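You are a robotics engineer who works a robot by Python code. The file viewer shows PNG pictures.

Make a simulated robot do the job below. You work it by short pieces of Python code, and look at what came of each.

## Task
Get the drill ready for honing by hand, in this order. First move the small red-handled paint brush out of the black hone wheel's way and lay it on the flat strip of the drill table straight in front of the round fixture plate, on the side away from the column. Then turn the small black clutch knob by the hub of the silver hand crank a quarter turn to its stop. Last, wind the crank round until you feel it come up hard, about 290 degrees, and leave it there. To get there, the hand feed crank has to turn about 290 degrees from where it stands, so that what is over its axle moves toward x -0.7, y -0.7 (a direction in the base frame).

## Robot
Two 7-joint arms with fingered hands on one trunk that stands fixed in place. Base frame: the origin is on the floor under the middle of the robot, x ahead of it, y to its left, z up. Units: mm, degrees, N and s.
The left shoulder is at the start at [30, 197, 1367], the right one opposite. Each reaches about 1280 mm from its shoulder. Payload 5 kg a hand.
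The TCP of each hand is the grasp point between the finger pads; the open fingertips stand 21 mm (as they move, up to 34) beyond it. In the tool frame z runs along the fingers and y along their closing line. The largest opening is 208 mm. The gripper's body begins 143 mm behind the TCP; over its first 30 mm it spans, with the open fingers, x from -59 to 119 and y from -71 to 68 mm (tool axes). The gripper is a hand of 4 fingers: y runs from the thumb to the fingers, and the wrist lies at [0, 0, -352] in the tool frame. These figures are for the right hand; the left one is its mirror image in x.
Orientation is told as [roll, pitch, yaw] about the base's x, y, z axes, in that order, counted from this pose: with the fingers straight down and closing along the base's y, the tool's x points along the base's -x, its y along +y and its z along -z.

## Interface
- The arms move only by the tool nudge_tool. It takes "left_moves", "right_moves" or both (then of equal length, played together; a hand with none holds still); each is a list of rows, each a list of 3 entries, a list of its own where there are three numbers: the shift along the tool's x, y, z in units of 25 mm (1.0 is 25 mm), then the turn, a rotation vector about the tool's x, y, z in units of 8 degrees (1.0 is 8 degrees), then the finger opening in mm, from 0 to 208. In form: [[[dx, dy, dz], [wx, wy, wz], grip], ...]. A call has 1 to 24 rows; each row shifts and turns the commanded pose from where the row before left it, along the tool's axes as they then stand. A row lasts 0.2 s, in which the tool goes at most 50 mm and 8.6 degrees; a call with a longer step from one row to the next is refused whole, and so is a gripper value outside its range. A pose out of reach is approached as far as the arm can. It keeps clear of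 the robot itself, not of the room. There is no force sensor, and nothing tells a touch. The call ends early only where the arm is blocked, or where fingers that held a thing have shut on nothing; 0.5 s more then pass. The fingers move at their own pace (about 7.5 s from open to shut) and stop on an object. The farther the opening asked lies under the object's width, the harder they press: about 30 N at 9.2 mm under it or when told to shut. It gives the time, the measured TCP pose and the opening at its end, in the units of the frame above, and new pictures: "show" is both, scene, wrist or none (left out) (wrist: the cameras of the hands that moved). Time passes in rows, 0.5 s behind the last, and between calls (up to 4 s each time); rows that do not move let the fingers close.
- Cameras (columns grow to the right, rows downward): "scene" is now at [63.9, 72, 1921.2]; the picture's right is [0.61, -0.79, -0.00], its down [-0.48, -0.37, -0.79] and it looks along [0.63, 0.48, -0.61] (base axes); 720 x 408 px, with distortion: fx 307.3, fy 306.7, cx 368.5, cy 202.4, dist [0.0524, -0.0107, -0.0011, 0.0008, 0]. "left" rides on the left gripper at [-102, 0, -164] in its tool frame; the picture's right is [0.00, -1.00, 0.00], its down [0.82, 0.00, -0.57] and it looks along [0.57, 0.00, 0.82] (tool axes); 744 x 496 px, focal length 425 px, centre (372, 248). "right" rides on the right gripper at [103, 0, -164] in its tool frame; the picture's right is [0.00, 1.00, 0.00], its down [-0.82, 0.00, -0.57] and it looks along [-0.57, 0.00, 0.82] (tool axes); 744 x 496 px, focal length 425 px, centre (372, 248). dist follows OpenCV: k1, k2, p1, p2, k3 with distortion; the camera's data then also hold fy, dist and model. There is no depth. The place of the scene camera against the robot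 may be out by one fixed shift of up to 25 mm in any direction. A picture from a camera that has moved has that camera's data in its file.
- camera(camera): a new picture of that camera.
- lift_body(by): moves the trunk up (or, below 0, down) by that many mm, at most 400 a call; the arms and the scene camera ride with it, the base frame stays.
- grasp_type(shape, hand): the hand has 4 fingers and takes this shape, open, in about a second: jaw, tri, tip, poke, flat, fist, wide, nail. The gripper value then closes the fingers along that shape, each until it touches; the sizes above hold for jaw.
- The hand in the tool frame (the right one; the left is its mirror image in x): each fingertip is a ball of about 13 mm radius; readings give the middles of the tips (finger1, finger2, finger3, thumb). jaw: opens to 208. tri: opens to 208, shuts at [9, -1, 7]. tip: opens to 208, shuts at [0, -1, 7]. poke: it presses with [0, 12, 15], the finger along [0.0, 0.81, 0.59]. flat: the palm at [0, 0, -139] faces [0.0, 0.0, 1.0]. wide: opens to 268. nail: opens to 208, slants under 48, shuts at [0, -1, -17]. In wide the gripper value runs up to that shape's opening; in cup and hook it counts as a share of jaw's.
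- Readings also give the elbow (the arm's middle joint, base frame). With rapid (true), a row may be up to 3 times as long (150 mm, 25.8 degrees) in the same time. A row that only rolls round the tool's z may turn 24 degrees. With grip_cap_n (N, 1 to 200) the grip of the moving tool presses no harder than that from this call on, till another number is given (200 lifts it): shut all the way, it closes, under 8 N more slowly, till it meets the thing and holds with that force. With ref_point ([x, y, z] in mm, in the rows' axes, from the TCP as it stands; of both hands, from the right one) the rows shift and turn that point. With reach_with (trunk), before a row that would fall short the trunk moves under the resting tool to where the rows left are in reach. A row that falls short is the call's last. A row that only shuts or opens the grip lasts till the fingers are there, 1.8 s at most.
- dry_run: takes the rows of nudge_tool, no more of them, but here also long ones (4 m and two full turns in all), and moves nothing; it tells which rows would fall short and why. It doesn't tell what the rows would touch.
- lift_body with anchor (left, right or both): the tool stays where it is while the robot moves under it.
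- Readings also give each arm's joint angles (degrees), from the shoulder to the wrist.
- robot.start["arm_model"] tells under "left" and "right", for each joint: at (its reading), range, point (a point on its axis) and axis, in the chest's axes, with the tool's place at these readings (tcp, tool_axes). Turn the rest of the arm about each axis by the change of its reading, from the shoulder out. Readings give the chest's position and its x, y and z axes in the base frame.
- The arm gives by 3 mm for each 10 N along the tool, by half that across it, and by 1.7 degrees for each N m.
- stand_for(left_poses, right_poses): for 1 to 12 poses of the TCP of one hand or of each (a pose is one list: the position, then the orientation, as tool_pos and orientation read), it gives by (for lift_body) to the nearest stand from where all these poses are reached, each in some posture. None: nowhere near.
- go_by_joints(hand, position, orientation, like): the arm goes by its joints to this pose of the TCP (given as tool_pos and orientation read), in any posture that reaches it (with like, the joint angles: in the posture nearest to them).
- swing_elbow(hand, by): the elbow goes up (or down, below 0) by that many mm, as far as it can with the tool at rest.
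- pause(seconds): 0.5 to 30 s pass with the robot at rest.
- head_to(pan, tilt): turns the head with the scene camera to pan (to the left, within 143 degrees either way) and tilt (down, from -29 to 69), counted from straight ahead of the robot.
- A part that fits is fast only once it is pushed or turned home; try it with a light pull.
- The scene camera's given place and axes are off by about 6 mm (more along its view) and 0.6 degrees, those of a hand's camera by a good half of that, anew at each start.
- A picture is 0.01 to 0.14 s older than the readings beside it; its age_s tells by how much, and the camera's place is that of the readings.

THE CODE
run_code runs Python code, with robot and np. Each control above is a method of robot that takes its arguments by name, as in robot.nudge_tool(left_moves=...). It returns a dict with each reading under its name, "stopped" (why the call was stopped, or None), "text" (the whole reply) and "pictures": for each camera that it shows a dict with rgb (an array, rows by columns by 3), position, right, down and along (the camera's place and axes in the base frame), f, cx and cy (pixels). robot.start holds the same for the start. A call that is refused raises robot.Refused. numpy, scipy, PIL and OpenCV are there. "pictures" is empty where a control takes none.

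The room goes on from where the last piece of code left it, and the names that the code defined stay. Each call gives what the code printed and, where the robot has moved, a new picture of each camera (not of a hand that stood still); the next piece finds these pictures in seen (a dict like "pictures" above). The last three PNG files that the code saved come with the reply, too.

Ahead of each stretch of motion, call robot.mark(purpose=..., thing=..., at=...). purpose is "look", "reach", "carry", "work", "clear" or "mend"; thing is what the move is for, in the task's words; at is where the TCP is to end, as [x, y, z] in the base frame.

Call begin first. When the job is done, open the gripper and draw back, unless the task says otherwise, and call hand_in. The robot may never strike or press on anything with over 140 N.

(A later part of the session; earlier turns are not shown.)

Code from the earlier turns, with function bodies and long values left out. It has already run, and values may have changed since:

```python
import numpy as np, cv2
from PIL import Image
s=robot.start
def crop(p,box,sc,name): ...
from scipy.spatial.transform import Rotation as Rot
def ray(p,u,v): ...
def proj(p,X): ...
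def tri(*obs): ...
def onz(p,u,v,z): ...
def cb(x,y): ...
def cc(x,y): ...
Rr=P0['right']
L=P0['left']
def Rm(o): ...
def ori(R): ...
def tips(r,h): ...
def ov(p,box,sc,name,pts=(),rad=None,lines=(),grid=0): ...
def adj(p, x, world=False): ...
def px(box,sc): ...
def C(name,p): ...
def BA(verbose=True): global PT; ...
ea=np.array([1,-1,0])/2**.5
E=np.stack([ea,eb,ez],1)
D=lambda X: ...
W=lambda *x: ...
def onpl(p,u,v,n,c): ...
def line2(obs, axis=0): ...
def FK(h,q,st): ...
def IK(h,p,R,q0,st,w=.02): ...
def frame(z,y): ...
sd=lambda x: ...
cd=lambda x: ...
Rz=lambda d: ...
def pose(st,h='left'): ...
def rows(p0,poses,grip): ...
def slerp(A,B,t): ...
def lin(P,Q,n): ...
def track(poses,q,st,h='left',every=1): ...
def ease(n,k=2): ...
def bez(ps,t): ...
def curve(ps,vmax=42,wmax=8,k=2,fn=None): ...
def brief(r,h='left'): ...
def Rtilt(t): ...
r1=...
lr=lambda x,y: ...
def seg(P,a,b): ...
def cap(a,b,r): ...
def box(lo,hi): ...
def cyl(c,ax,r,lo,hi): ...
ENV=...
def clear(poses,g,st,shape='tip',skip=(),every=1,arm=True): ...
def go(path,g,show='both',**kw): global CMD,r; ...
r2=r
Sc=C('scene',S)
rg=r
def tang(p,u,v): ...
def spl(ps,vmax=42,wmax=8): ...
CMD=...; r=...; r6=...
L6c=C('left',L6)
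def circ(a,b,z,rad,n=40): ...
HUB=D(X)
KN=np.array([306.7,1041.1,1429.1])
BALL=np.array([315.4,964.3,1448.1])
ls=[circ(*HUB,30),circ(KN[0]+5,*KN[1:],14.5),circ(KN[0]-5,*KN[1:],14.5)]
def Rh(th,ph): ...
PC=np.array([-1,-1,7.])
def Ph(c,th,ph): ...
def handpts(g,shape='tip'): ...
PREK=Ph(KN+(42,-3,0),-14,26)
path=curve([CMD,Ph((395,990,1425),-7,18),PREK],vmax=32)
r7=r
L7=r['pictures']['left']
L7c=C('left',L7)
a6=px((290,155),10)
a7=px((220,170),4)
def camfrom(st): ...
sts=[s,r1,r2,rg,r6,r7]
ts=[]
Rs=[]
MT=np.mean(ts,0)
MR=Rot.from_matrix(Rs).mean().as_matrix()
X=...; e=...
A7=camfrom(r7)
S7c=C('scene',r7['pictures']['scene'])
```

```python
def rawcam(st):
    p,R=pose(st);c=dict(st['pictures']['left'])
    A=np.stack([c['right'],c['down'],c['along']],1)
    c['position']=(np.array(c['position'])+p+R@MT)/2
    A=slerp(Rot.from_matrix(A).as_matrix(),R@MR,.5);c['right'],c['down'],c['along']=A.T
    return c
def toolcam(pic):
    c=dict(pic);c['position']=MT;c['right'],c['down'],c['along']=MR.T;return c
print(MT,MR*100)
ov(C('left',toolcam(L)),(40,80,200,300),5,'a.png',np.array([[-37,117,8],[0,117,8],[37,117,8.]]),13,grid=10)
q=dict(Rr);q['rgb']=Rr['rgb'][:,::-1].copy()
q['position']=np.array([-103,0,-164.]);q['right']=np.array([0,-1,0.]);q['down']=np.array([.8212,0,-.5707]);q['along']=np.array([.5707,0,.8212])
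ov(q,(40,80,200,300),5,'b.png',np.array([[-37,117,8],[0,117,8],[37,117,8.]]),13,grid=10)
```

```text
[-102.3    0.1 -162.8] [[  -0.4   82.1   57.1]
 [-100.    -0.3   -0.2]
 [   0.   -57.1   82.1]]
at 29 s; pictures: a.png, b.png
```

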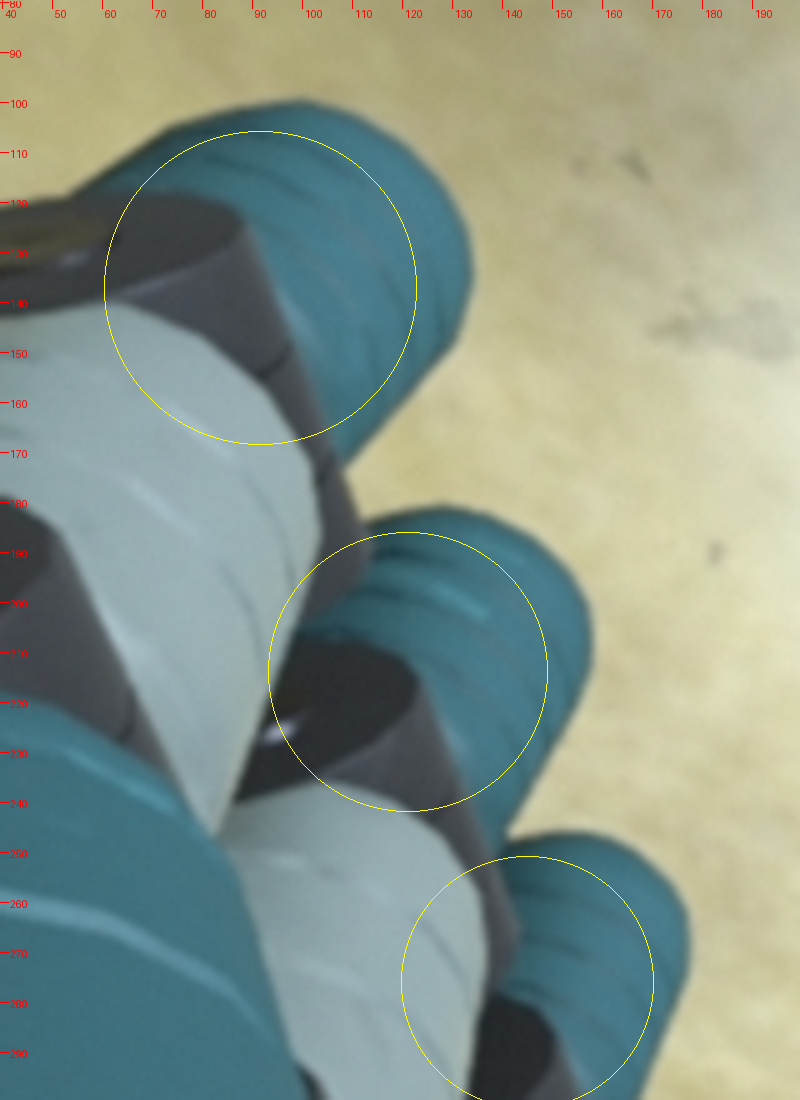

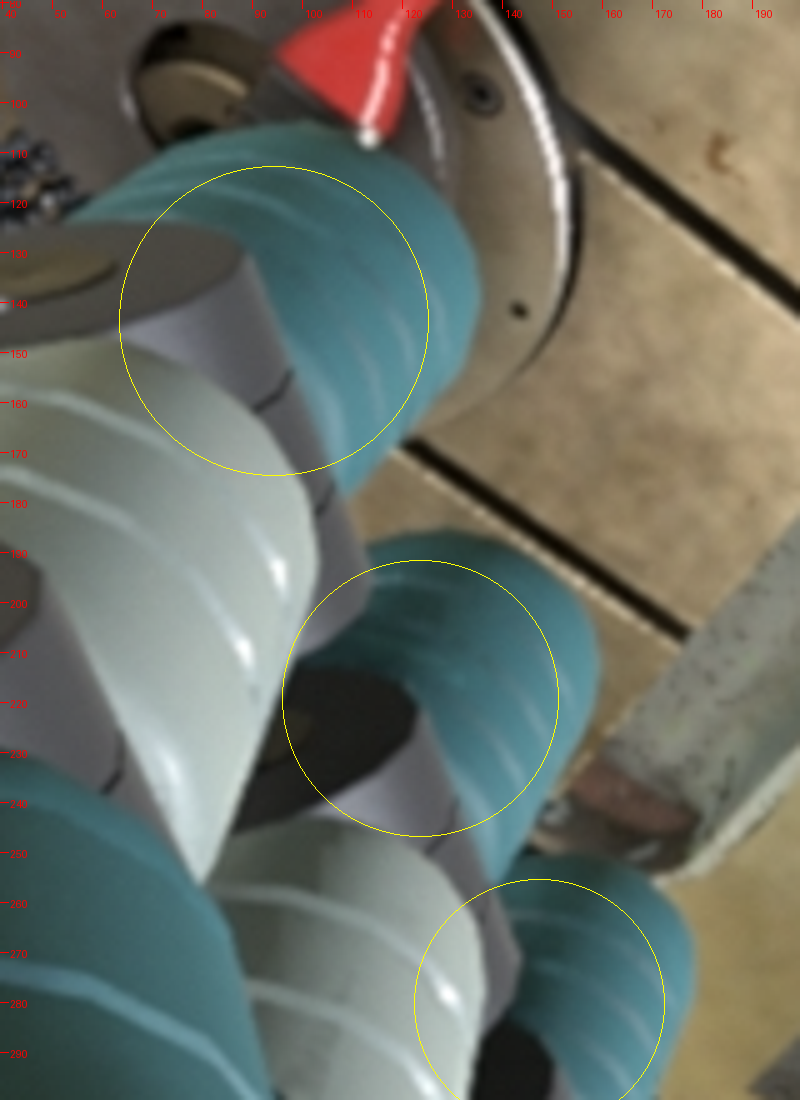

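```python
def est(st):
    c=rawcam(st);R=np.stack([c['right'],c['down'],c['along']],1)@MR.T;return c['position']-R@MT,R
KN=np.array([307.4,1038,1429.2]);BALL=np.array([314.9,965,1448]);HUB=np.array([283.1,1079,1414.6])
PC=np.array([0,-1.5,6.5])
print(D(est(r)[0]),D(CMD[0]))
CMD=est(r)
GK=Ph(KN+(.3,0,0),-14,26)
path=[(CMD[0]+(GK[0]-CMD[0])*t,slerp(CMD[1],GK[1],t)) for t in (.15,.45,.75,.93,1,1)]
go(path,42);r8=r
def look(st,n1='a.png',n2='b.png'):
    A=camfrom(st);p,R=est(st);T_=p+np.array(st['left_fingertips'])@R.T
    ls=[circ(KN[0]+3.5,*KN[1:],14),circ(KN[0]-3.5,*KN[1:],14)]
    ov(A,(260,150,500,290),5,n1,T_,13,ls,grid=20)
    if 'scene' in st['pictures']: ov(C('scene',st['pictures']['scene']),(390,115,450,165),18,n2,list(T_)+[W(BALL)],13,ls)
look(r)
```

```text
[ 351.9 1030.  1426.2] [ 350.9 1031.3 1428.4]
stopped None t 30.9 tcp(abz) [ 311.4 1034.4 1430.9] z [-0.434  0.874  0.219] y [ 0.002 -0.242  0.97 ] grip 43.1
 tips [[-37.6, 162.8, -19.1], [0.4, 33.3, 7.4], [36.6, 159.8, -16.1], [-0.3, -35.4, 4.6]] q [6.3, 58.2, 12.8, 69.5, -136.2, 99.1, 126.1] elbow [ 106.   539.6 1556.6] chest [5.8, 0.5, 1364.2]
at 31 s; pictures: scene, left, a.png, b.png
```

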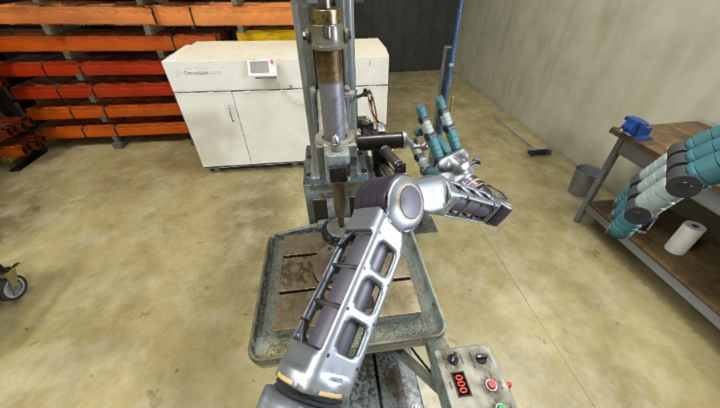

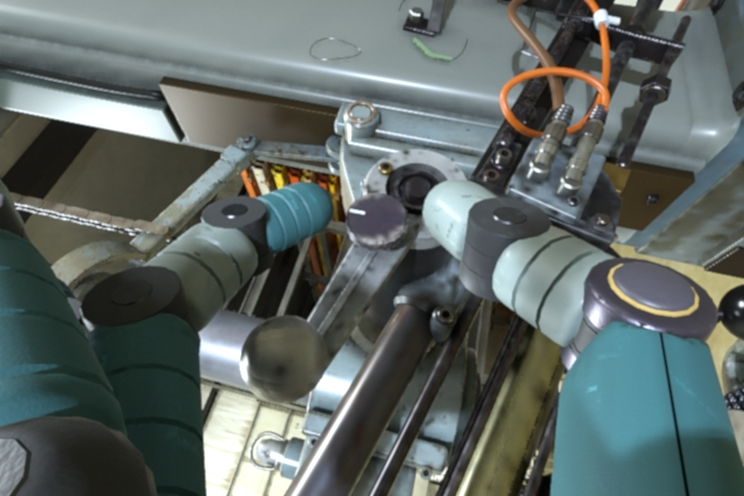

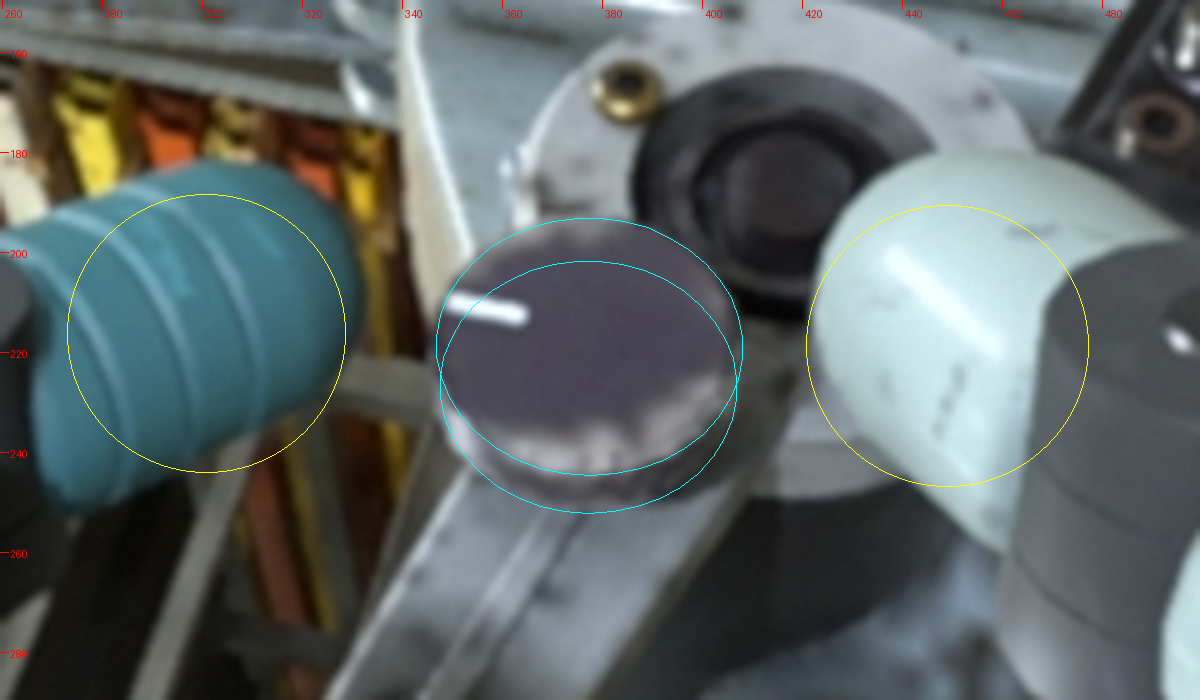

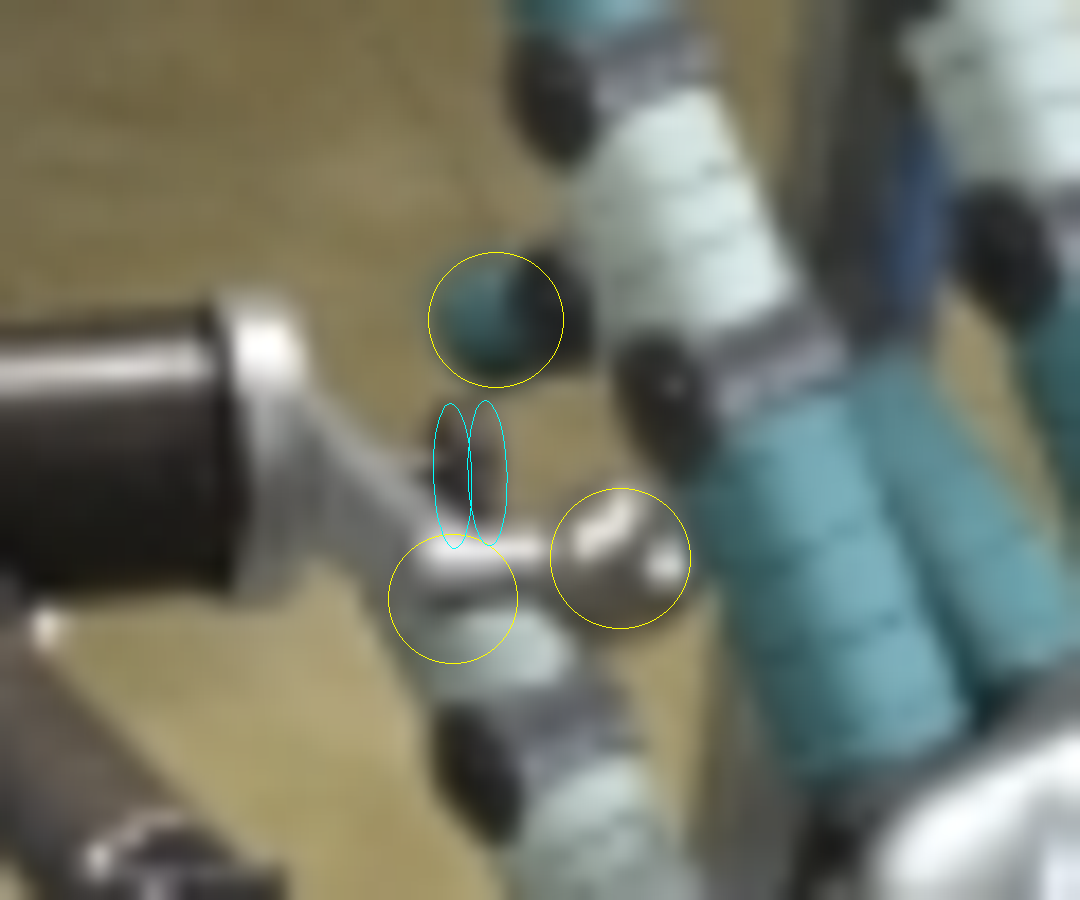

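```python
off=W(-1,-2.7,-.9)
G3=(CMD[0]+off,CMD[1])
go([G3,G3,G3],[38,16,16],show='wrist',grip_cap_n=12);r9=r
look(r)
def mark_angle(st,show=True):
    A=camfrom(st);im=A['rgb'].astype(float).min(2)
    res=[]
    from scipy.ndimage import map_coordinates
    g=np.linspace(-20,20,321);B,Z=np.meshgrid(g,-g)
    P=np.stack([np.full(B.shape,KN[0]+3.5),KN[1]+B,KN[2]+Z],-1).reshape(-1,3)@E.T
    uv=proj(A,P).astype(np.float32).reshape(321,321,2)
    return cv2.remap(np.ascontiguousarray(A['rgb']),uv[...,0],uv[...,1],cv2.INTER_CUBIC)
Image.fromarray(np.hstack([mark_angle(x) for x in (r7,r8,r9)])).save('b.png')
```

```text
stopped None t 32.6 tcp(abz) [ 310.1 1031.  1430.8] z [-0.434  0.874  0.219] y [ 0.002 -0.242  0.97 ] grip 26.4
 tips [[-36.8, 141.3, -1.0], [0.2, 24.0, 7.2], [36.6, 138.7, -0.6], [-0.7, -28.4, 5.8]] q [6.3, 58.0, 12.8, 70.1, -136.1, 99.3, 126.3] elbow [ 107.8  541.4 1558.6] chest [5.8, 0.6, 1364.2]
at 33 s; pictures: scene, left, a.png, b.png
```

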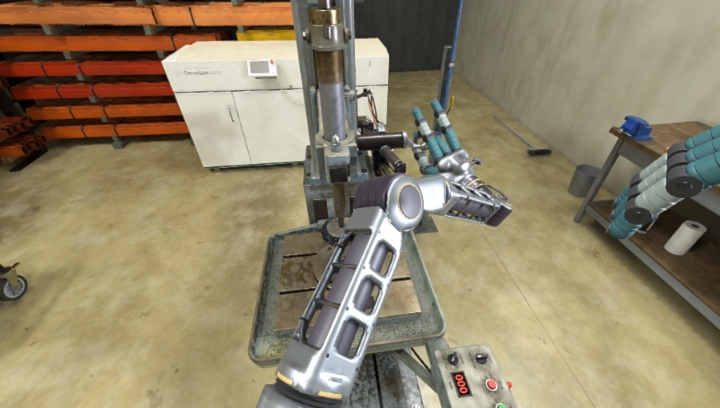

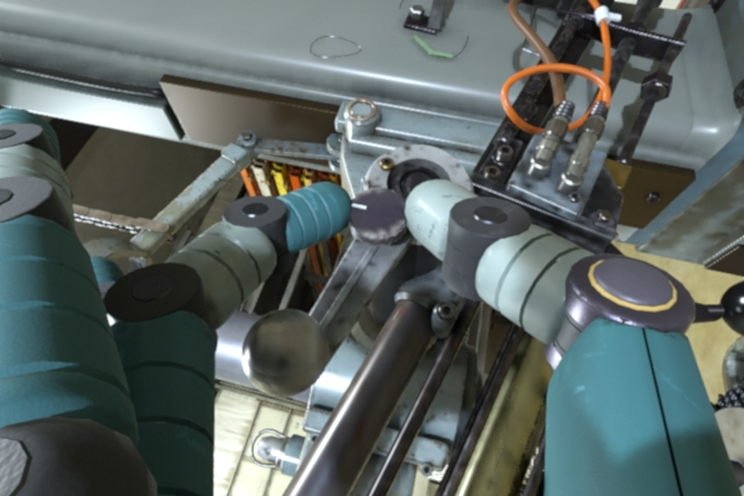

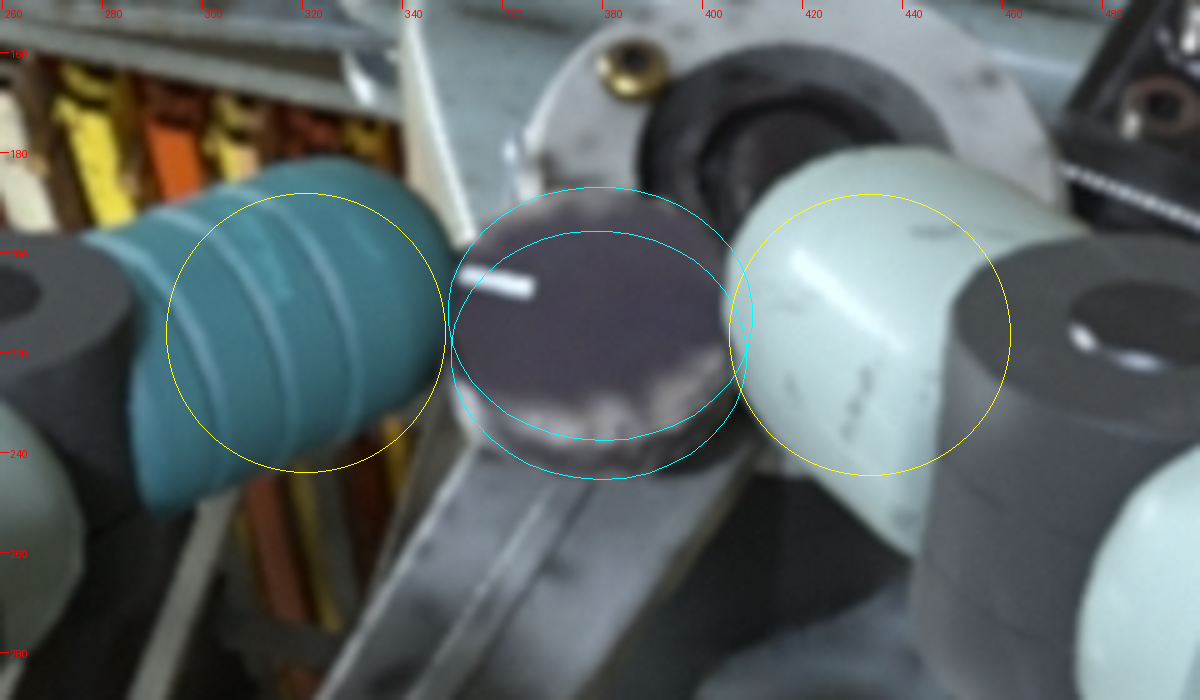

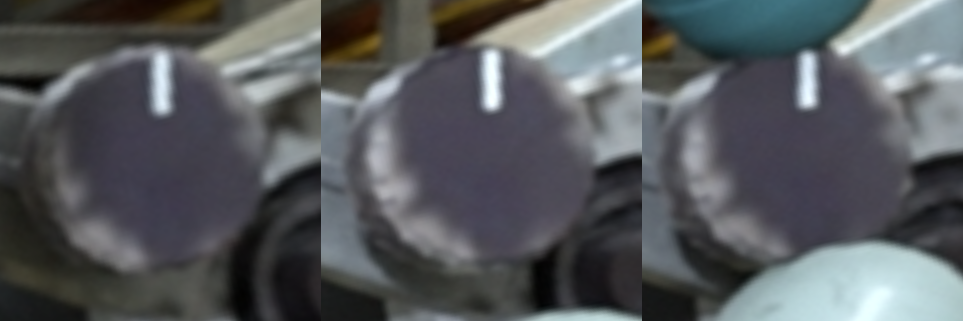

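```python
def turn(P,d):
    c=P[0]+P[1]@PC;Q=Rot.from_rotvec(-ea*np.radians(d)).as_matrix();return (c+Q@(P[0]-c),Q@P[1])
K0=CMD
robot.mark(purpose='work',thing='small black clutch knob',at=list(turn(K0,50)[0]))
go([turn(K0,d) for d in (3,8,12,14)],16,show='wrist');r10=r
Image.fromarray(np.hstack([mark_angle(x) for x in (r9,r10)])).save('b.png')
```

```text
stopped None t 33.9 tcp(abz) [ 309.5 1030.  1432. ] z [-0.435  0.9   -0.003] y [0.002 0.005 1.   ] grip 25.7
 tips [[-37.6, 130.4, 4.8], [0.2, 24.0, 7.2], [37.1, 135.2, 1.7], [0.3, -27.0, 4.7]] q [7.4, 53.3, 18.9, 70.9, -127.3, 94.3, 115.1] elbow [  81.5  531.2 1594.7] chest [5.4, 0.0, 1366.9]
at 34 s; pictures: scene, left, b.png
```

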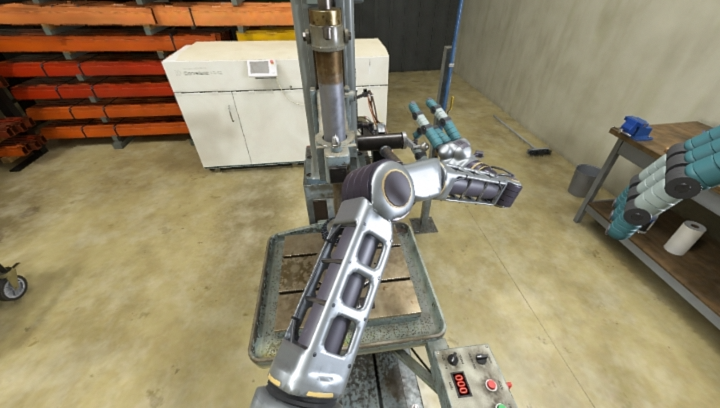

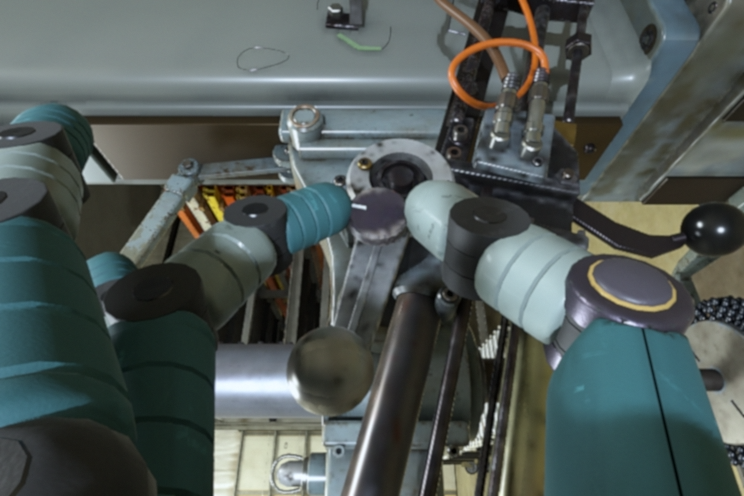

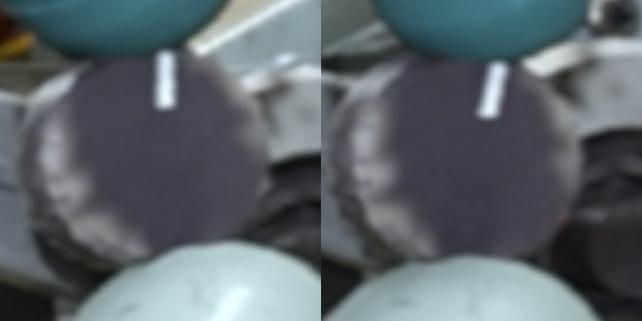

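```python
path=[turn(K0,d) for d in (17,23,29,35,41,46,49,50)]
clear(path[-2:],26,r,skip=('knob',))
go(path,16,show='wrist');r11=r
Image.fromarray(np.hstack([mark_angle(x) for x in (r9,r10,r11)])).save('b.png')
```

```text
0 [ 309.5 1031.4 1432.9] q [   8.   55.   33.   47. -105.   92.   75.] 0 [(9, 'ball', (0, -61, -44)), (10, 'tube', (0, 26, 8))]
1 [ 309.5 1031.5 1432.9] q [   8.   55.   33.   46. -104.   92.   73.] 0 [(8, 'ball', (0, -61, -44)), (10, 'tube', (0, 26, 8))]
stopped None t 36.0 tcp(abz) [ 309.9 1033.  1434.9] z [-0.435  0.725 -0.534] y [0.005 0.595 0.804] grip 25.8
 tips [[-37.4, 125.6, 6.1], [-0.1, 23.8, 8.0], [37.1, 135.2, 1.7], [0.1, -28.2, 5.5]] q [6.6, 53.5, 29.3, 46.2, -100.5, 90.6, 72.9] elbow [  90.1  528.4 1598.1] chest [5.3, 0.2, 1366.3]
at 36 s; pictures: scene, left, b.png
```

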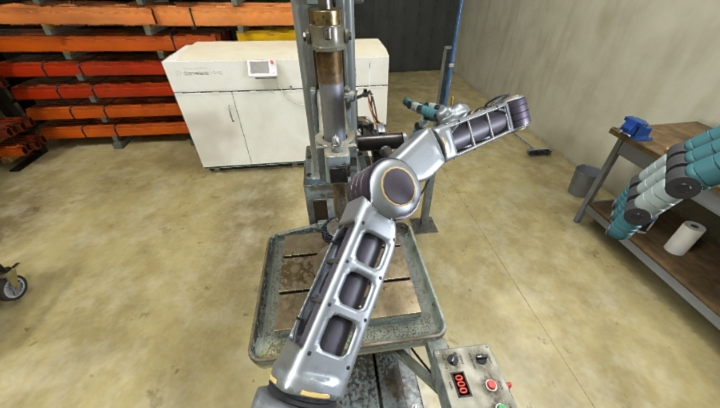

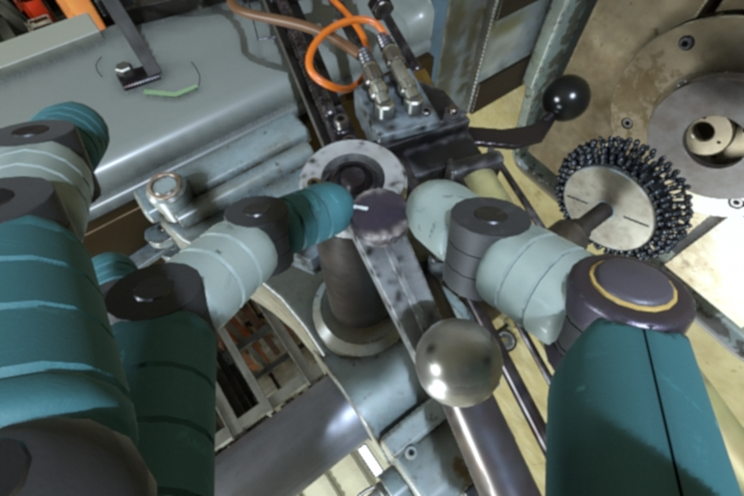

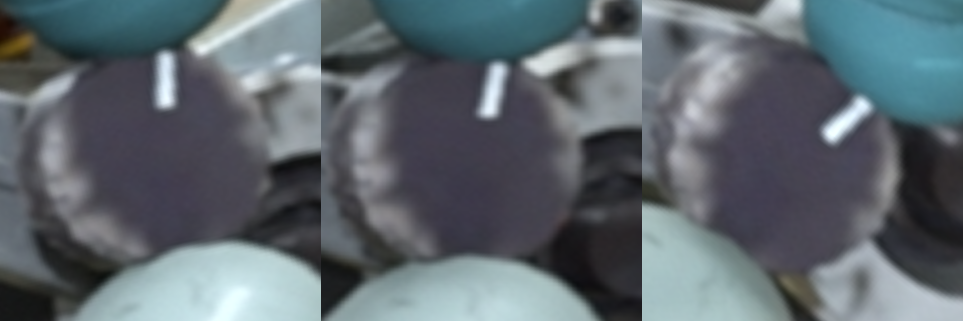

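```python
robot.mark(purpose='reach',thing='small black clutch knob',at=list(K0[0]))
path=[CMD]+[turn(K0,d) for d in (47,41,33,25,17,9,3,0)]
go(path,40,show='wrist');r12=r
look(r)
Image.fromarray(np.hstack([mark_angle(x) for x in (r9,r11,r12)])).save('b.png')
```

```text
stopped None t 39.1 tcp(abz) [ 309.9 1031.4 1429.7] z [-0.437  0.873  0.215] y [ 0.002 -0.239  0.971] grip 40.7
 tips [[-37.4, 164.4, -19.3], [-0.2, 32.5, 7.9], [37.4, 164.1, -19.3], [-0.1, -35.9, 6.1]] q [6.4, 58.1, 13.0, 70.0, -136.0, 99.6, 126.3] elbow [ 106.1  538.9 1558.6] chest [5.7, 0.1, 1364.2]
at 39 s; pictures: scene, left, a.png, b.png
```

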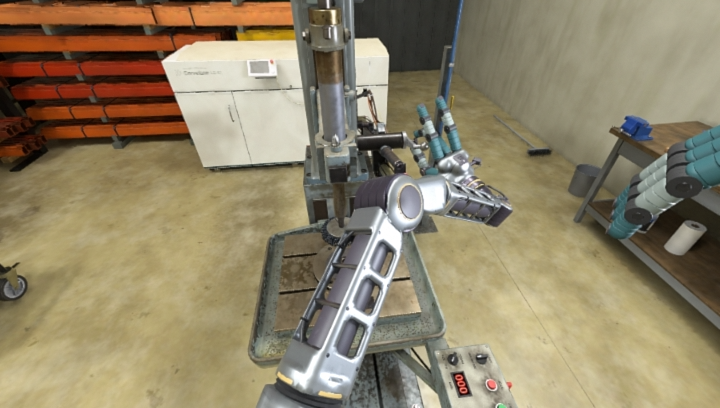

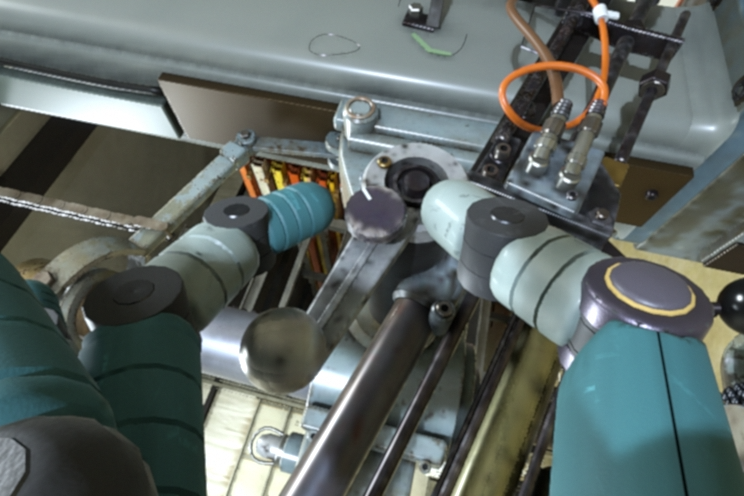

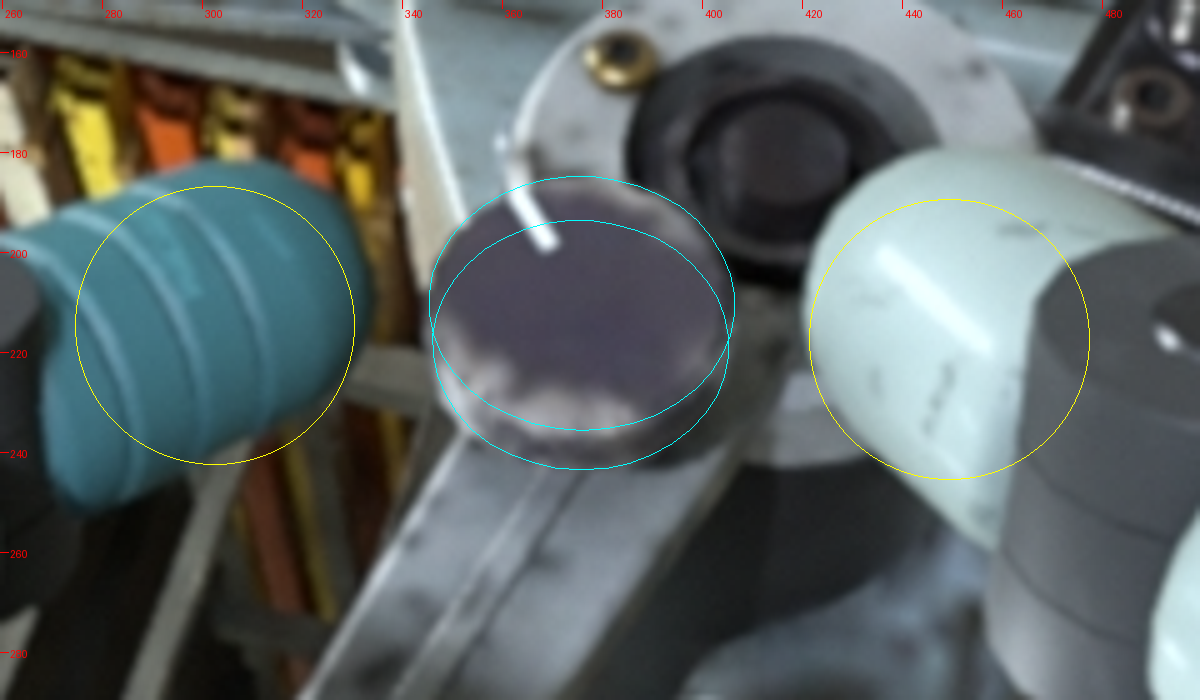

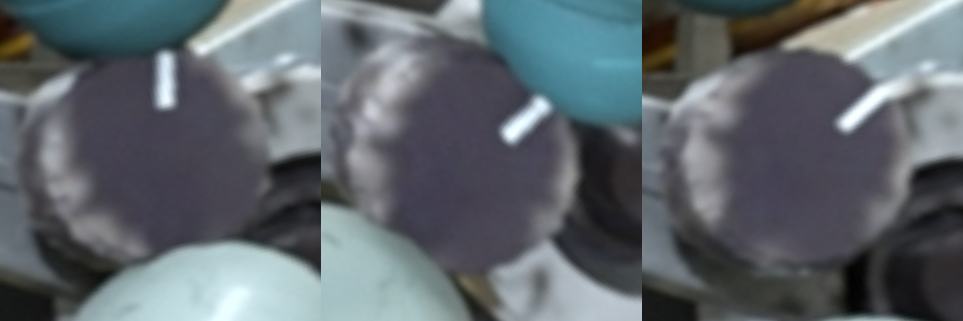

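```python
robot.mark(purpose='work',thing='small black clutch knob',at=list(turn(K0,48)[0]))
path=[K0,K0]+[turn(K0,d) for d in (3,9,16,23,30,36,41,45,48)]
go(path,16,show='wrist');r13=r
Image.fromarray(np.hstack([mark_angle(x) for x in (r9,r12,r13)])).save('b.png')
```

```text
stopped None t 42.8 tcp(abz) [ 309.1 1032.4 1434.6] z [-0.433  0.742 -0.512] y [0.001 0.569 0.823] grip 24.7
 tips [[-36.9, 141.3, -0.9], [0.3, 23.2, 7.1], [37.1, 123.5, 6.6], [0.7, -28.6, 6.0]] q [6.7, 52.4, 27.9, 49.2, -100.8, 89.7, 76.0] elbow [  84.1  524.5 1603.5] chest [5.2, 0.3, 1364.1]
at 43 s; pictures: scene, left, b.png
```

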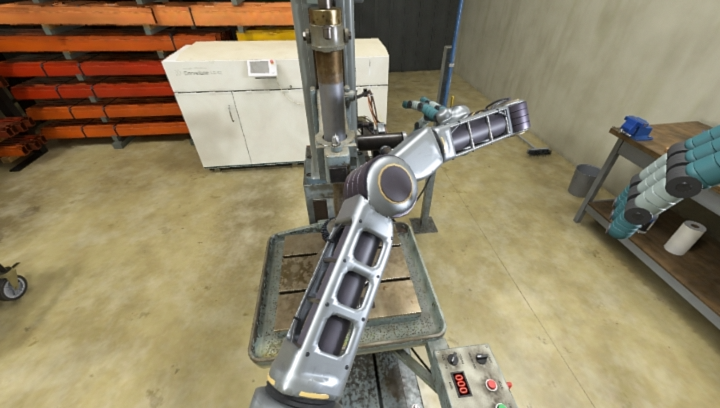

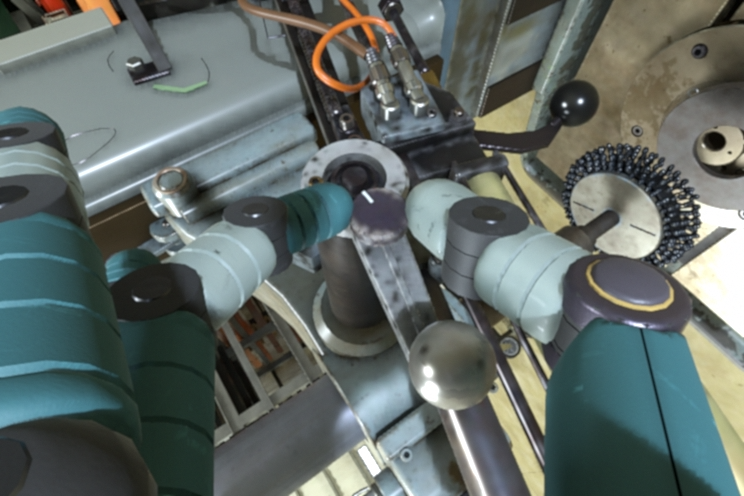

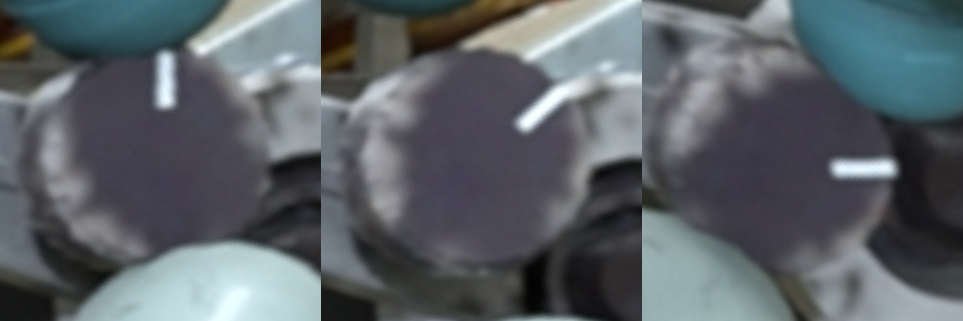

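```python
def rect(st,a,b0,z0,half,n=400):
    A=camfrom(st);g=np.linspace(-half,half,n+1);B,Z=np.meshgrid(g,-g)
    P=np.stack([np.full(B.shape,a),b0+B,z0+Z],-1).reshape(-1,3)@E.T
    uv=proj(A,P).astype(np.float32).reshape(n+1,n+1,2)
    return cv2.remap(np.ascontiguousarray(A['rgb']),uv[...,0],uv[...,1],cv2.INTER_CUBIC)
ims=[]
for st in (r6,r7,r8,r10,r11,r13):
    im=rect(st,HUB[0],HUB[1],HUB[2],40);cv2.circle(im,(200,200),150,(255,0,0),1);cv2.circle(im,(200,200),85,(255,0,0),1);ims.append(im)
Image.fromarray(np.vstack([np.hstack(ims[:3]),np.hstack(ims[3:])])).save('a.png')
A6,A7,A10,A13=[camfrom(x) for x in (r6,r7,r10,r13)]
for n,obs in [('fit1 end',[(A6,429,147),(A7,539,143),(A10,514,74),(A13,367,54)]),('fit2 end',[(A6,449,146),(A7,571,143),(A10,544,84),(A13,393,45)]),('tie',[(A6,438,113),(A7,581,51)]),('loop top',[(A6,396,147),(A7,486,132),(A10,452,72),(A13,317,68)]),('blackball',[(A10,714,230),(A13,573,103)]),('clampbolt',[(A7,431,328),(A10,448,306)]),('ring',[(A6,310.5,204),(A7,358,134),(A13,169,180)]),('ball',[(A6,329.1,225.2),(A7,291.3,372.3),(A10,330.5,370.5),(A13,452,364.5)])]:
    X,e=tri(*obs);print(n,D(X),e)
```

```text
fit1 end [ 257.8 1193.7 1328. ] [0.8, 1.5, 3.3, 2.1]
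fit2 end [ 254.  1196.3 1302.1] [0.5, 6.3, 4.2, 2.4]
tie [ 231.4 1359.6 1286. ] [1.4, 1.4]
loop top [ 260.8 1194.3 1371.9] [0.9, 1.2, 0.4, 0.8]
blackball [ 213.9 1086.5 1185.9] [0.2, 0.2]
clampbolt [ 206.1 1035.9 1381.4] [4.3, 4.3]
ring [ 126.  1289.6 1508.2] [0.8, 0.3, 0.6]
ball [ 316.   963.5 1447.5] [0.4, 1.3, 0.4, 1.0]
at 43 s; pictures: a.png
```

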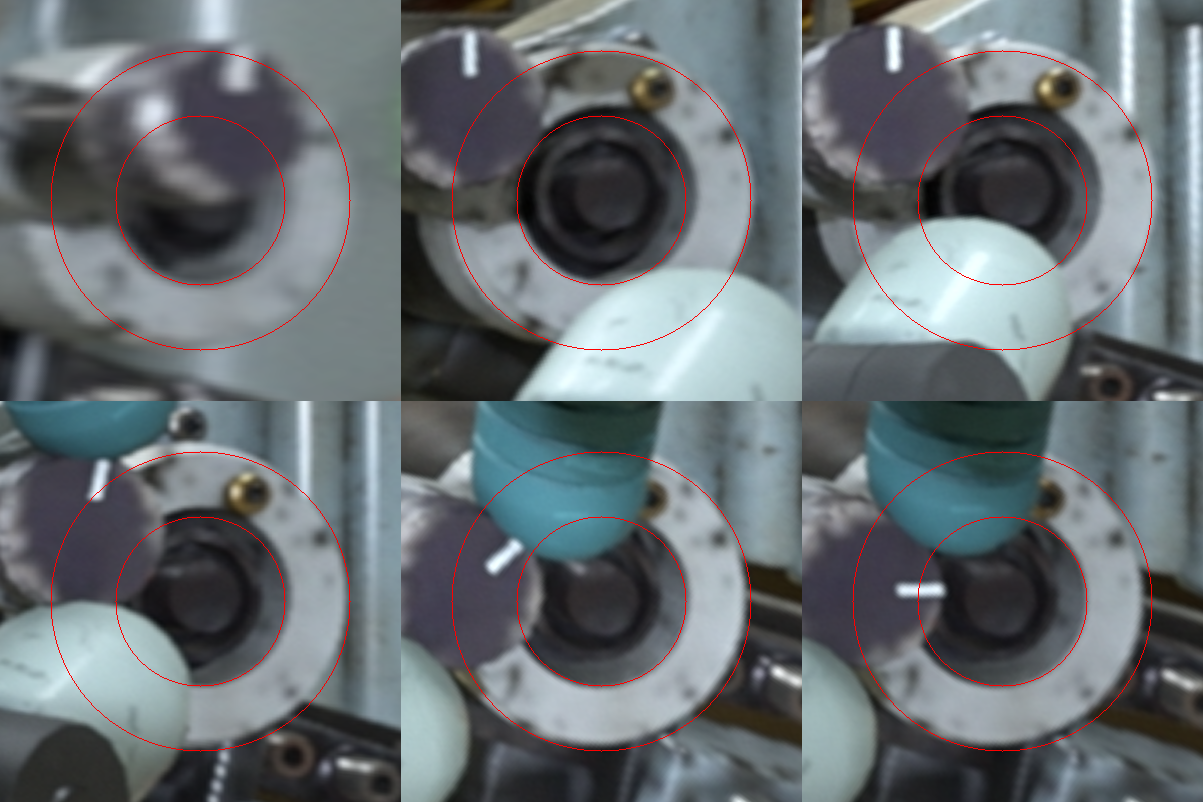

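```python
from scipy.interpolate import PchipInterpolator as PI
print(D(tri((A6,425,129),(A7,520,108))[0]))
AX=np.array([1079.7,1415.5]);BA_=315.4;RC=119.8;TH0=np.degrees(np.arctan2(1447.8-AX[1],AX[0]-964.3));print(TH0)
def cpt(th,rad,a): return np.array([a,AX[0]-rad*cd(th),AX[1]+rad*sd(th)])
def setcrank(th):
    K=cpt(th+2.5,44,307.4);B=cpt(th,RC,BA_)
    ENV.update({'crank':cap(cpt(th,30,273),cpt(th,RC,274),14),'stem':cap(cpt(th,RC,280),cpt(th,RC,297),8),'ball':cap(B,B,15.7),'knob':cyl(K[1:],0,14.5,303,311.5)})
ENV['hose']=box((200,1180,1270),(288,1260,1375))
def inp(th,tab): 
    x=-np.array([t[0] for t in tab],float);return float(PI(x,[t[1] for t in tab])(np.clip(-th,x[0],x[-1])))
TH_H=[(16,46),(-90,20),(-135,8),(-180,-3),(-225,-14),(-285,-33)]
TH_P=[(16,18),(-60,22),(-110,27),(-140,24),(-180,20),(-215,24),(-245,29),(-285,29)]
TH_G=[(16,18),(-95,18),(-150,42),(-285,42)]
TH_M=[(16,0),(-40,-5),(-200,-5),(-240,-15),(-285,-25)]
def crankpose(th):
    R=Rh(inp(th,TH_H),inp(th,TH_P));g=inp(th,TH_G);m=inp(th,TH_M)
    t=np.array([0,-sd(th),-cd(th)]);n=np.array([0,-cd(th),sd(th)]);B=cpt(th,RC,BA_)
    Tt=B+30.7*(-t*cd(m)+n*sd(m))+(1,0,0)
    p=W(Tt)-R@np.array([0,-g/2-15,6])
    H=handpts(g);H=H[(H[:,1]<0)&(H[:,2]>-100)]
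    for _ in range(4):
        d=(np.linalg.norm(p+H[:,:3]@R.T-W(B),axis=1)-H[:,3]-15.7).min();p=p+W(t)*d
    return (p,R),g
q=np.array(r['left_joint angles'])
for th in list(np.arange(TH0,-285,-15)):
    (p,R),g=crankpose(th);setcrank(th)
    H=handpts(g);Pw=D(p+H[:,:3]@R.T)
    q,e=IK('left',p,R,q,r);J=D(FK('left',q,r)[2]);A=np.array([J[3]+(J[5]-J[3])*t for t in np.linspace(0,1,10)])
    res=[]
    for k,f in ENV.items():
        d=f(Pw)-H[:,3]
        if k=='ball': d=np.where((H[:,1]<0)&(H[:,2]>-30),99,d)
        j=d.argmin();res.append((round(d[j]),k,tuple(int(v) for v in H[j,:3])))
    print(round(th),D(p),round(g),q.round(),round(e),round(min((f(A)-65).min() for f in ENV.values())),sorted(res)[:3])
setcrank(TH0)
```

```text
[ 276.1 1207.8 1341.4]
15.63672148732645
16 [ 318.3  986.1 1498.8] 18 [  6.  48.  35.  43. -91.  93.  62.] 0 191 [(14, 'stem', (0, -24, 6)), (23, 'ball', (0, -53, -36)), (24, 'crank', (0, -24, 6))]
1 [ 318.3  973.2 1469. ] 18 [  9.  45.  35.  56. -93.  90.  72.] 0 186 [(13, 'stem', (0, -24, 6)), (23, 'crank', (0, -24, 6)), (27, 'ball', (0, -53, -36))]
-14 [ 318.4  968.5 1438.2] 18 [ 10.  44.  33.  64. -96.  89.  80.] 0 177 [(13, 'stem', (0, -24, 6)), (23, 'crank', (0, -24, 6)), (31, 'ball', (0, -53, -36))]
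-29 [ 318.5  971.7 1407.5] 18 [ 11.  45.  32.  68. -99.  88.  87.] 0 167 [(13, 'stem', (0, -24, 6)), (23, 'crank', (0, -24, 6)), (29, 'knob', (0, 22, 8))]
-44 [ 318.5  982.4 1378.8] 18 [  11.   47.   30.   71. -103.   87.   92.] 0 145 [(13, 'stem', (0, -24, 6)), (20, 'knob', (0, 22, 8)), (23, 'crank', (0, -24, 6))]
-59 [ 318.6 1000.  1354.1] 18 [  11.   50.   27.   70. -107.   86.   97.] 0 119 [(12, 'knob', (0, 26, 4)), (13, 'stem', (0, -24, 6)), (13, 'tube', (37, 124, 6))]
-74 [ 318.8 1023.4 1335.1] 18 [  10.   54.   25.   67. -111.   86.   99.] 0 92 [(-7, 'tube', (37, 124, 6)), (4, 'knob', (0, 35, -2)), (13, 'stem', (0, -24, 6))]
-89 [ 319.  1051.  1323.1] 18 [  10.   58.   23.   61. -114.   86.  101.] 0 69 [(-17, 'tube', (37, 124, 6)), (-3, 'knob', (0, 39, -5)), (13, 'stem', (0, -24, 6))]
-104 [ 319.1 1081.  1319.9] 20 [   9.   62.   20.   54. -117.   85.  101.] 0 52 [(-12, 'tube', (37, 120, -6)), (-5, 'knob', (0, 35, -2)), (13, 'stem', (0, -24, 6))]
-119 [ 319.1 1111.3 1327.9] 28 [   9.   65.   19.   48. -120.   82.  102.] 0 36 [(-4, 'knob', (0, 43, -5)), (-1, 'tube', (37, 116, -19)), (13, 'stem', (0, -28, 6))]
-134 [ 318.9 1139.1 1344.5] 37 [   9.   66.   17.   45. -123.   79.  103.] 0 24 [(7, 'knob', (0, 51, -8)), (11, 'tube', (37, 108, -44)), (13, 'stem', (0, -33, 6))]
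-149 [ 318.7 1162.2 1365.8] 42 [  10.   67.   16.   43. -126.   75.  104.] 0 14 [(13, 'stem', (0, -35, 6)), (17, 'ball', (0, 33, 8)), (17, 'hose', (0, -35, 6))]
-164 [ 318.5 1179.1 1390.6] 42 [  10.   67.   15.   42. -129.   73.  107.] 0 8 [(13, 'ball', (0, 34, 8)), (13, 'hose', (0, -36, 6)), (13, 'stem', (0, -36, 6))]
-179 [ 318.5 1189.1 1419.3] 42 [  10.   67.   13.   40. -132.   71.  108.] 0 7 [(11, 'ball', (0, 34, 8)), (13, 'stem', (0, -36, 6)), (15, 'hose', (0, -36, 6))]
-194 [ 318.5 1191.2 1450.1] 42 [   9.   68.   12.   36. -133.   72.  108.] 0 11 [(11, 'ball', (0, 34, 8)), (13, 'stem', (0, -36, 6)), (23, 'crank', (0, -36, 6))]
-209 [ 318.8 1184.6 1480.6] 42 [   7.   70.   12.   30. -134.   73.  107.] 0 20 [(12, 'ball', (0, 34, 8)), (13, 'stem', (0, -36, 6)), (21, 'knob', (0, -67, -44))]
-224 [ 319.  1168.7 1507.5] 42 [   5.   73.   11.   25. -135.   75.  107.] 0 33 [(13, 'stem', (0, -36, 6)), (14, 'ball', (0, 34, 8)), (15, 'knob', (0, -67, -44))]
-239 [ 319.3 1146.1 1529.3] 42 [   4.   76.    9.   19. -136.   78.  107.] 0 47 [(12, 'knob', (0, -67, -44)), (13, 'stem', (0, -36, 6)), (17, 'ball', (0, 34, 8))]
-254 [ 319.3 1118.7 1544.9] 42 [   4.   70.    8.   31. -139.   85.  115.] 0 52 [(9, 'knob', (0, -62, -36)), (13, 'stem', (0, -36, 6)), (19, 'ball', (0, 34, 8))]
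-269 [ 319.3 1088.5 1553.1] 42 [   3.   67.    6.   40. -141.   91.  121.] 0 57 [(8, 'knob', (0, -62, -36)), (14, 'stem', (0, -36, 6)), (22, 'ball', (0, -62, -36))]
-284 [ 319.3 1057.3 1553.7] 42 [   3.   66.    5.   46. -144.   97.  127.] 0 60 [(9, 'knob', (0, -62, -36)), (14, 'stem', (0, -36, 6)), (19, 'ball', (0, -62, -36))]
at 43 s; pictures: none, as the robot has not moved
```

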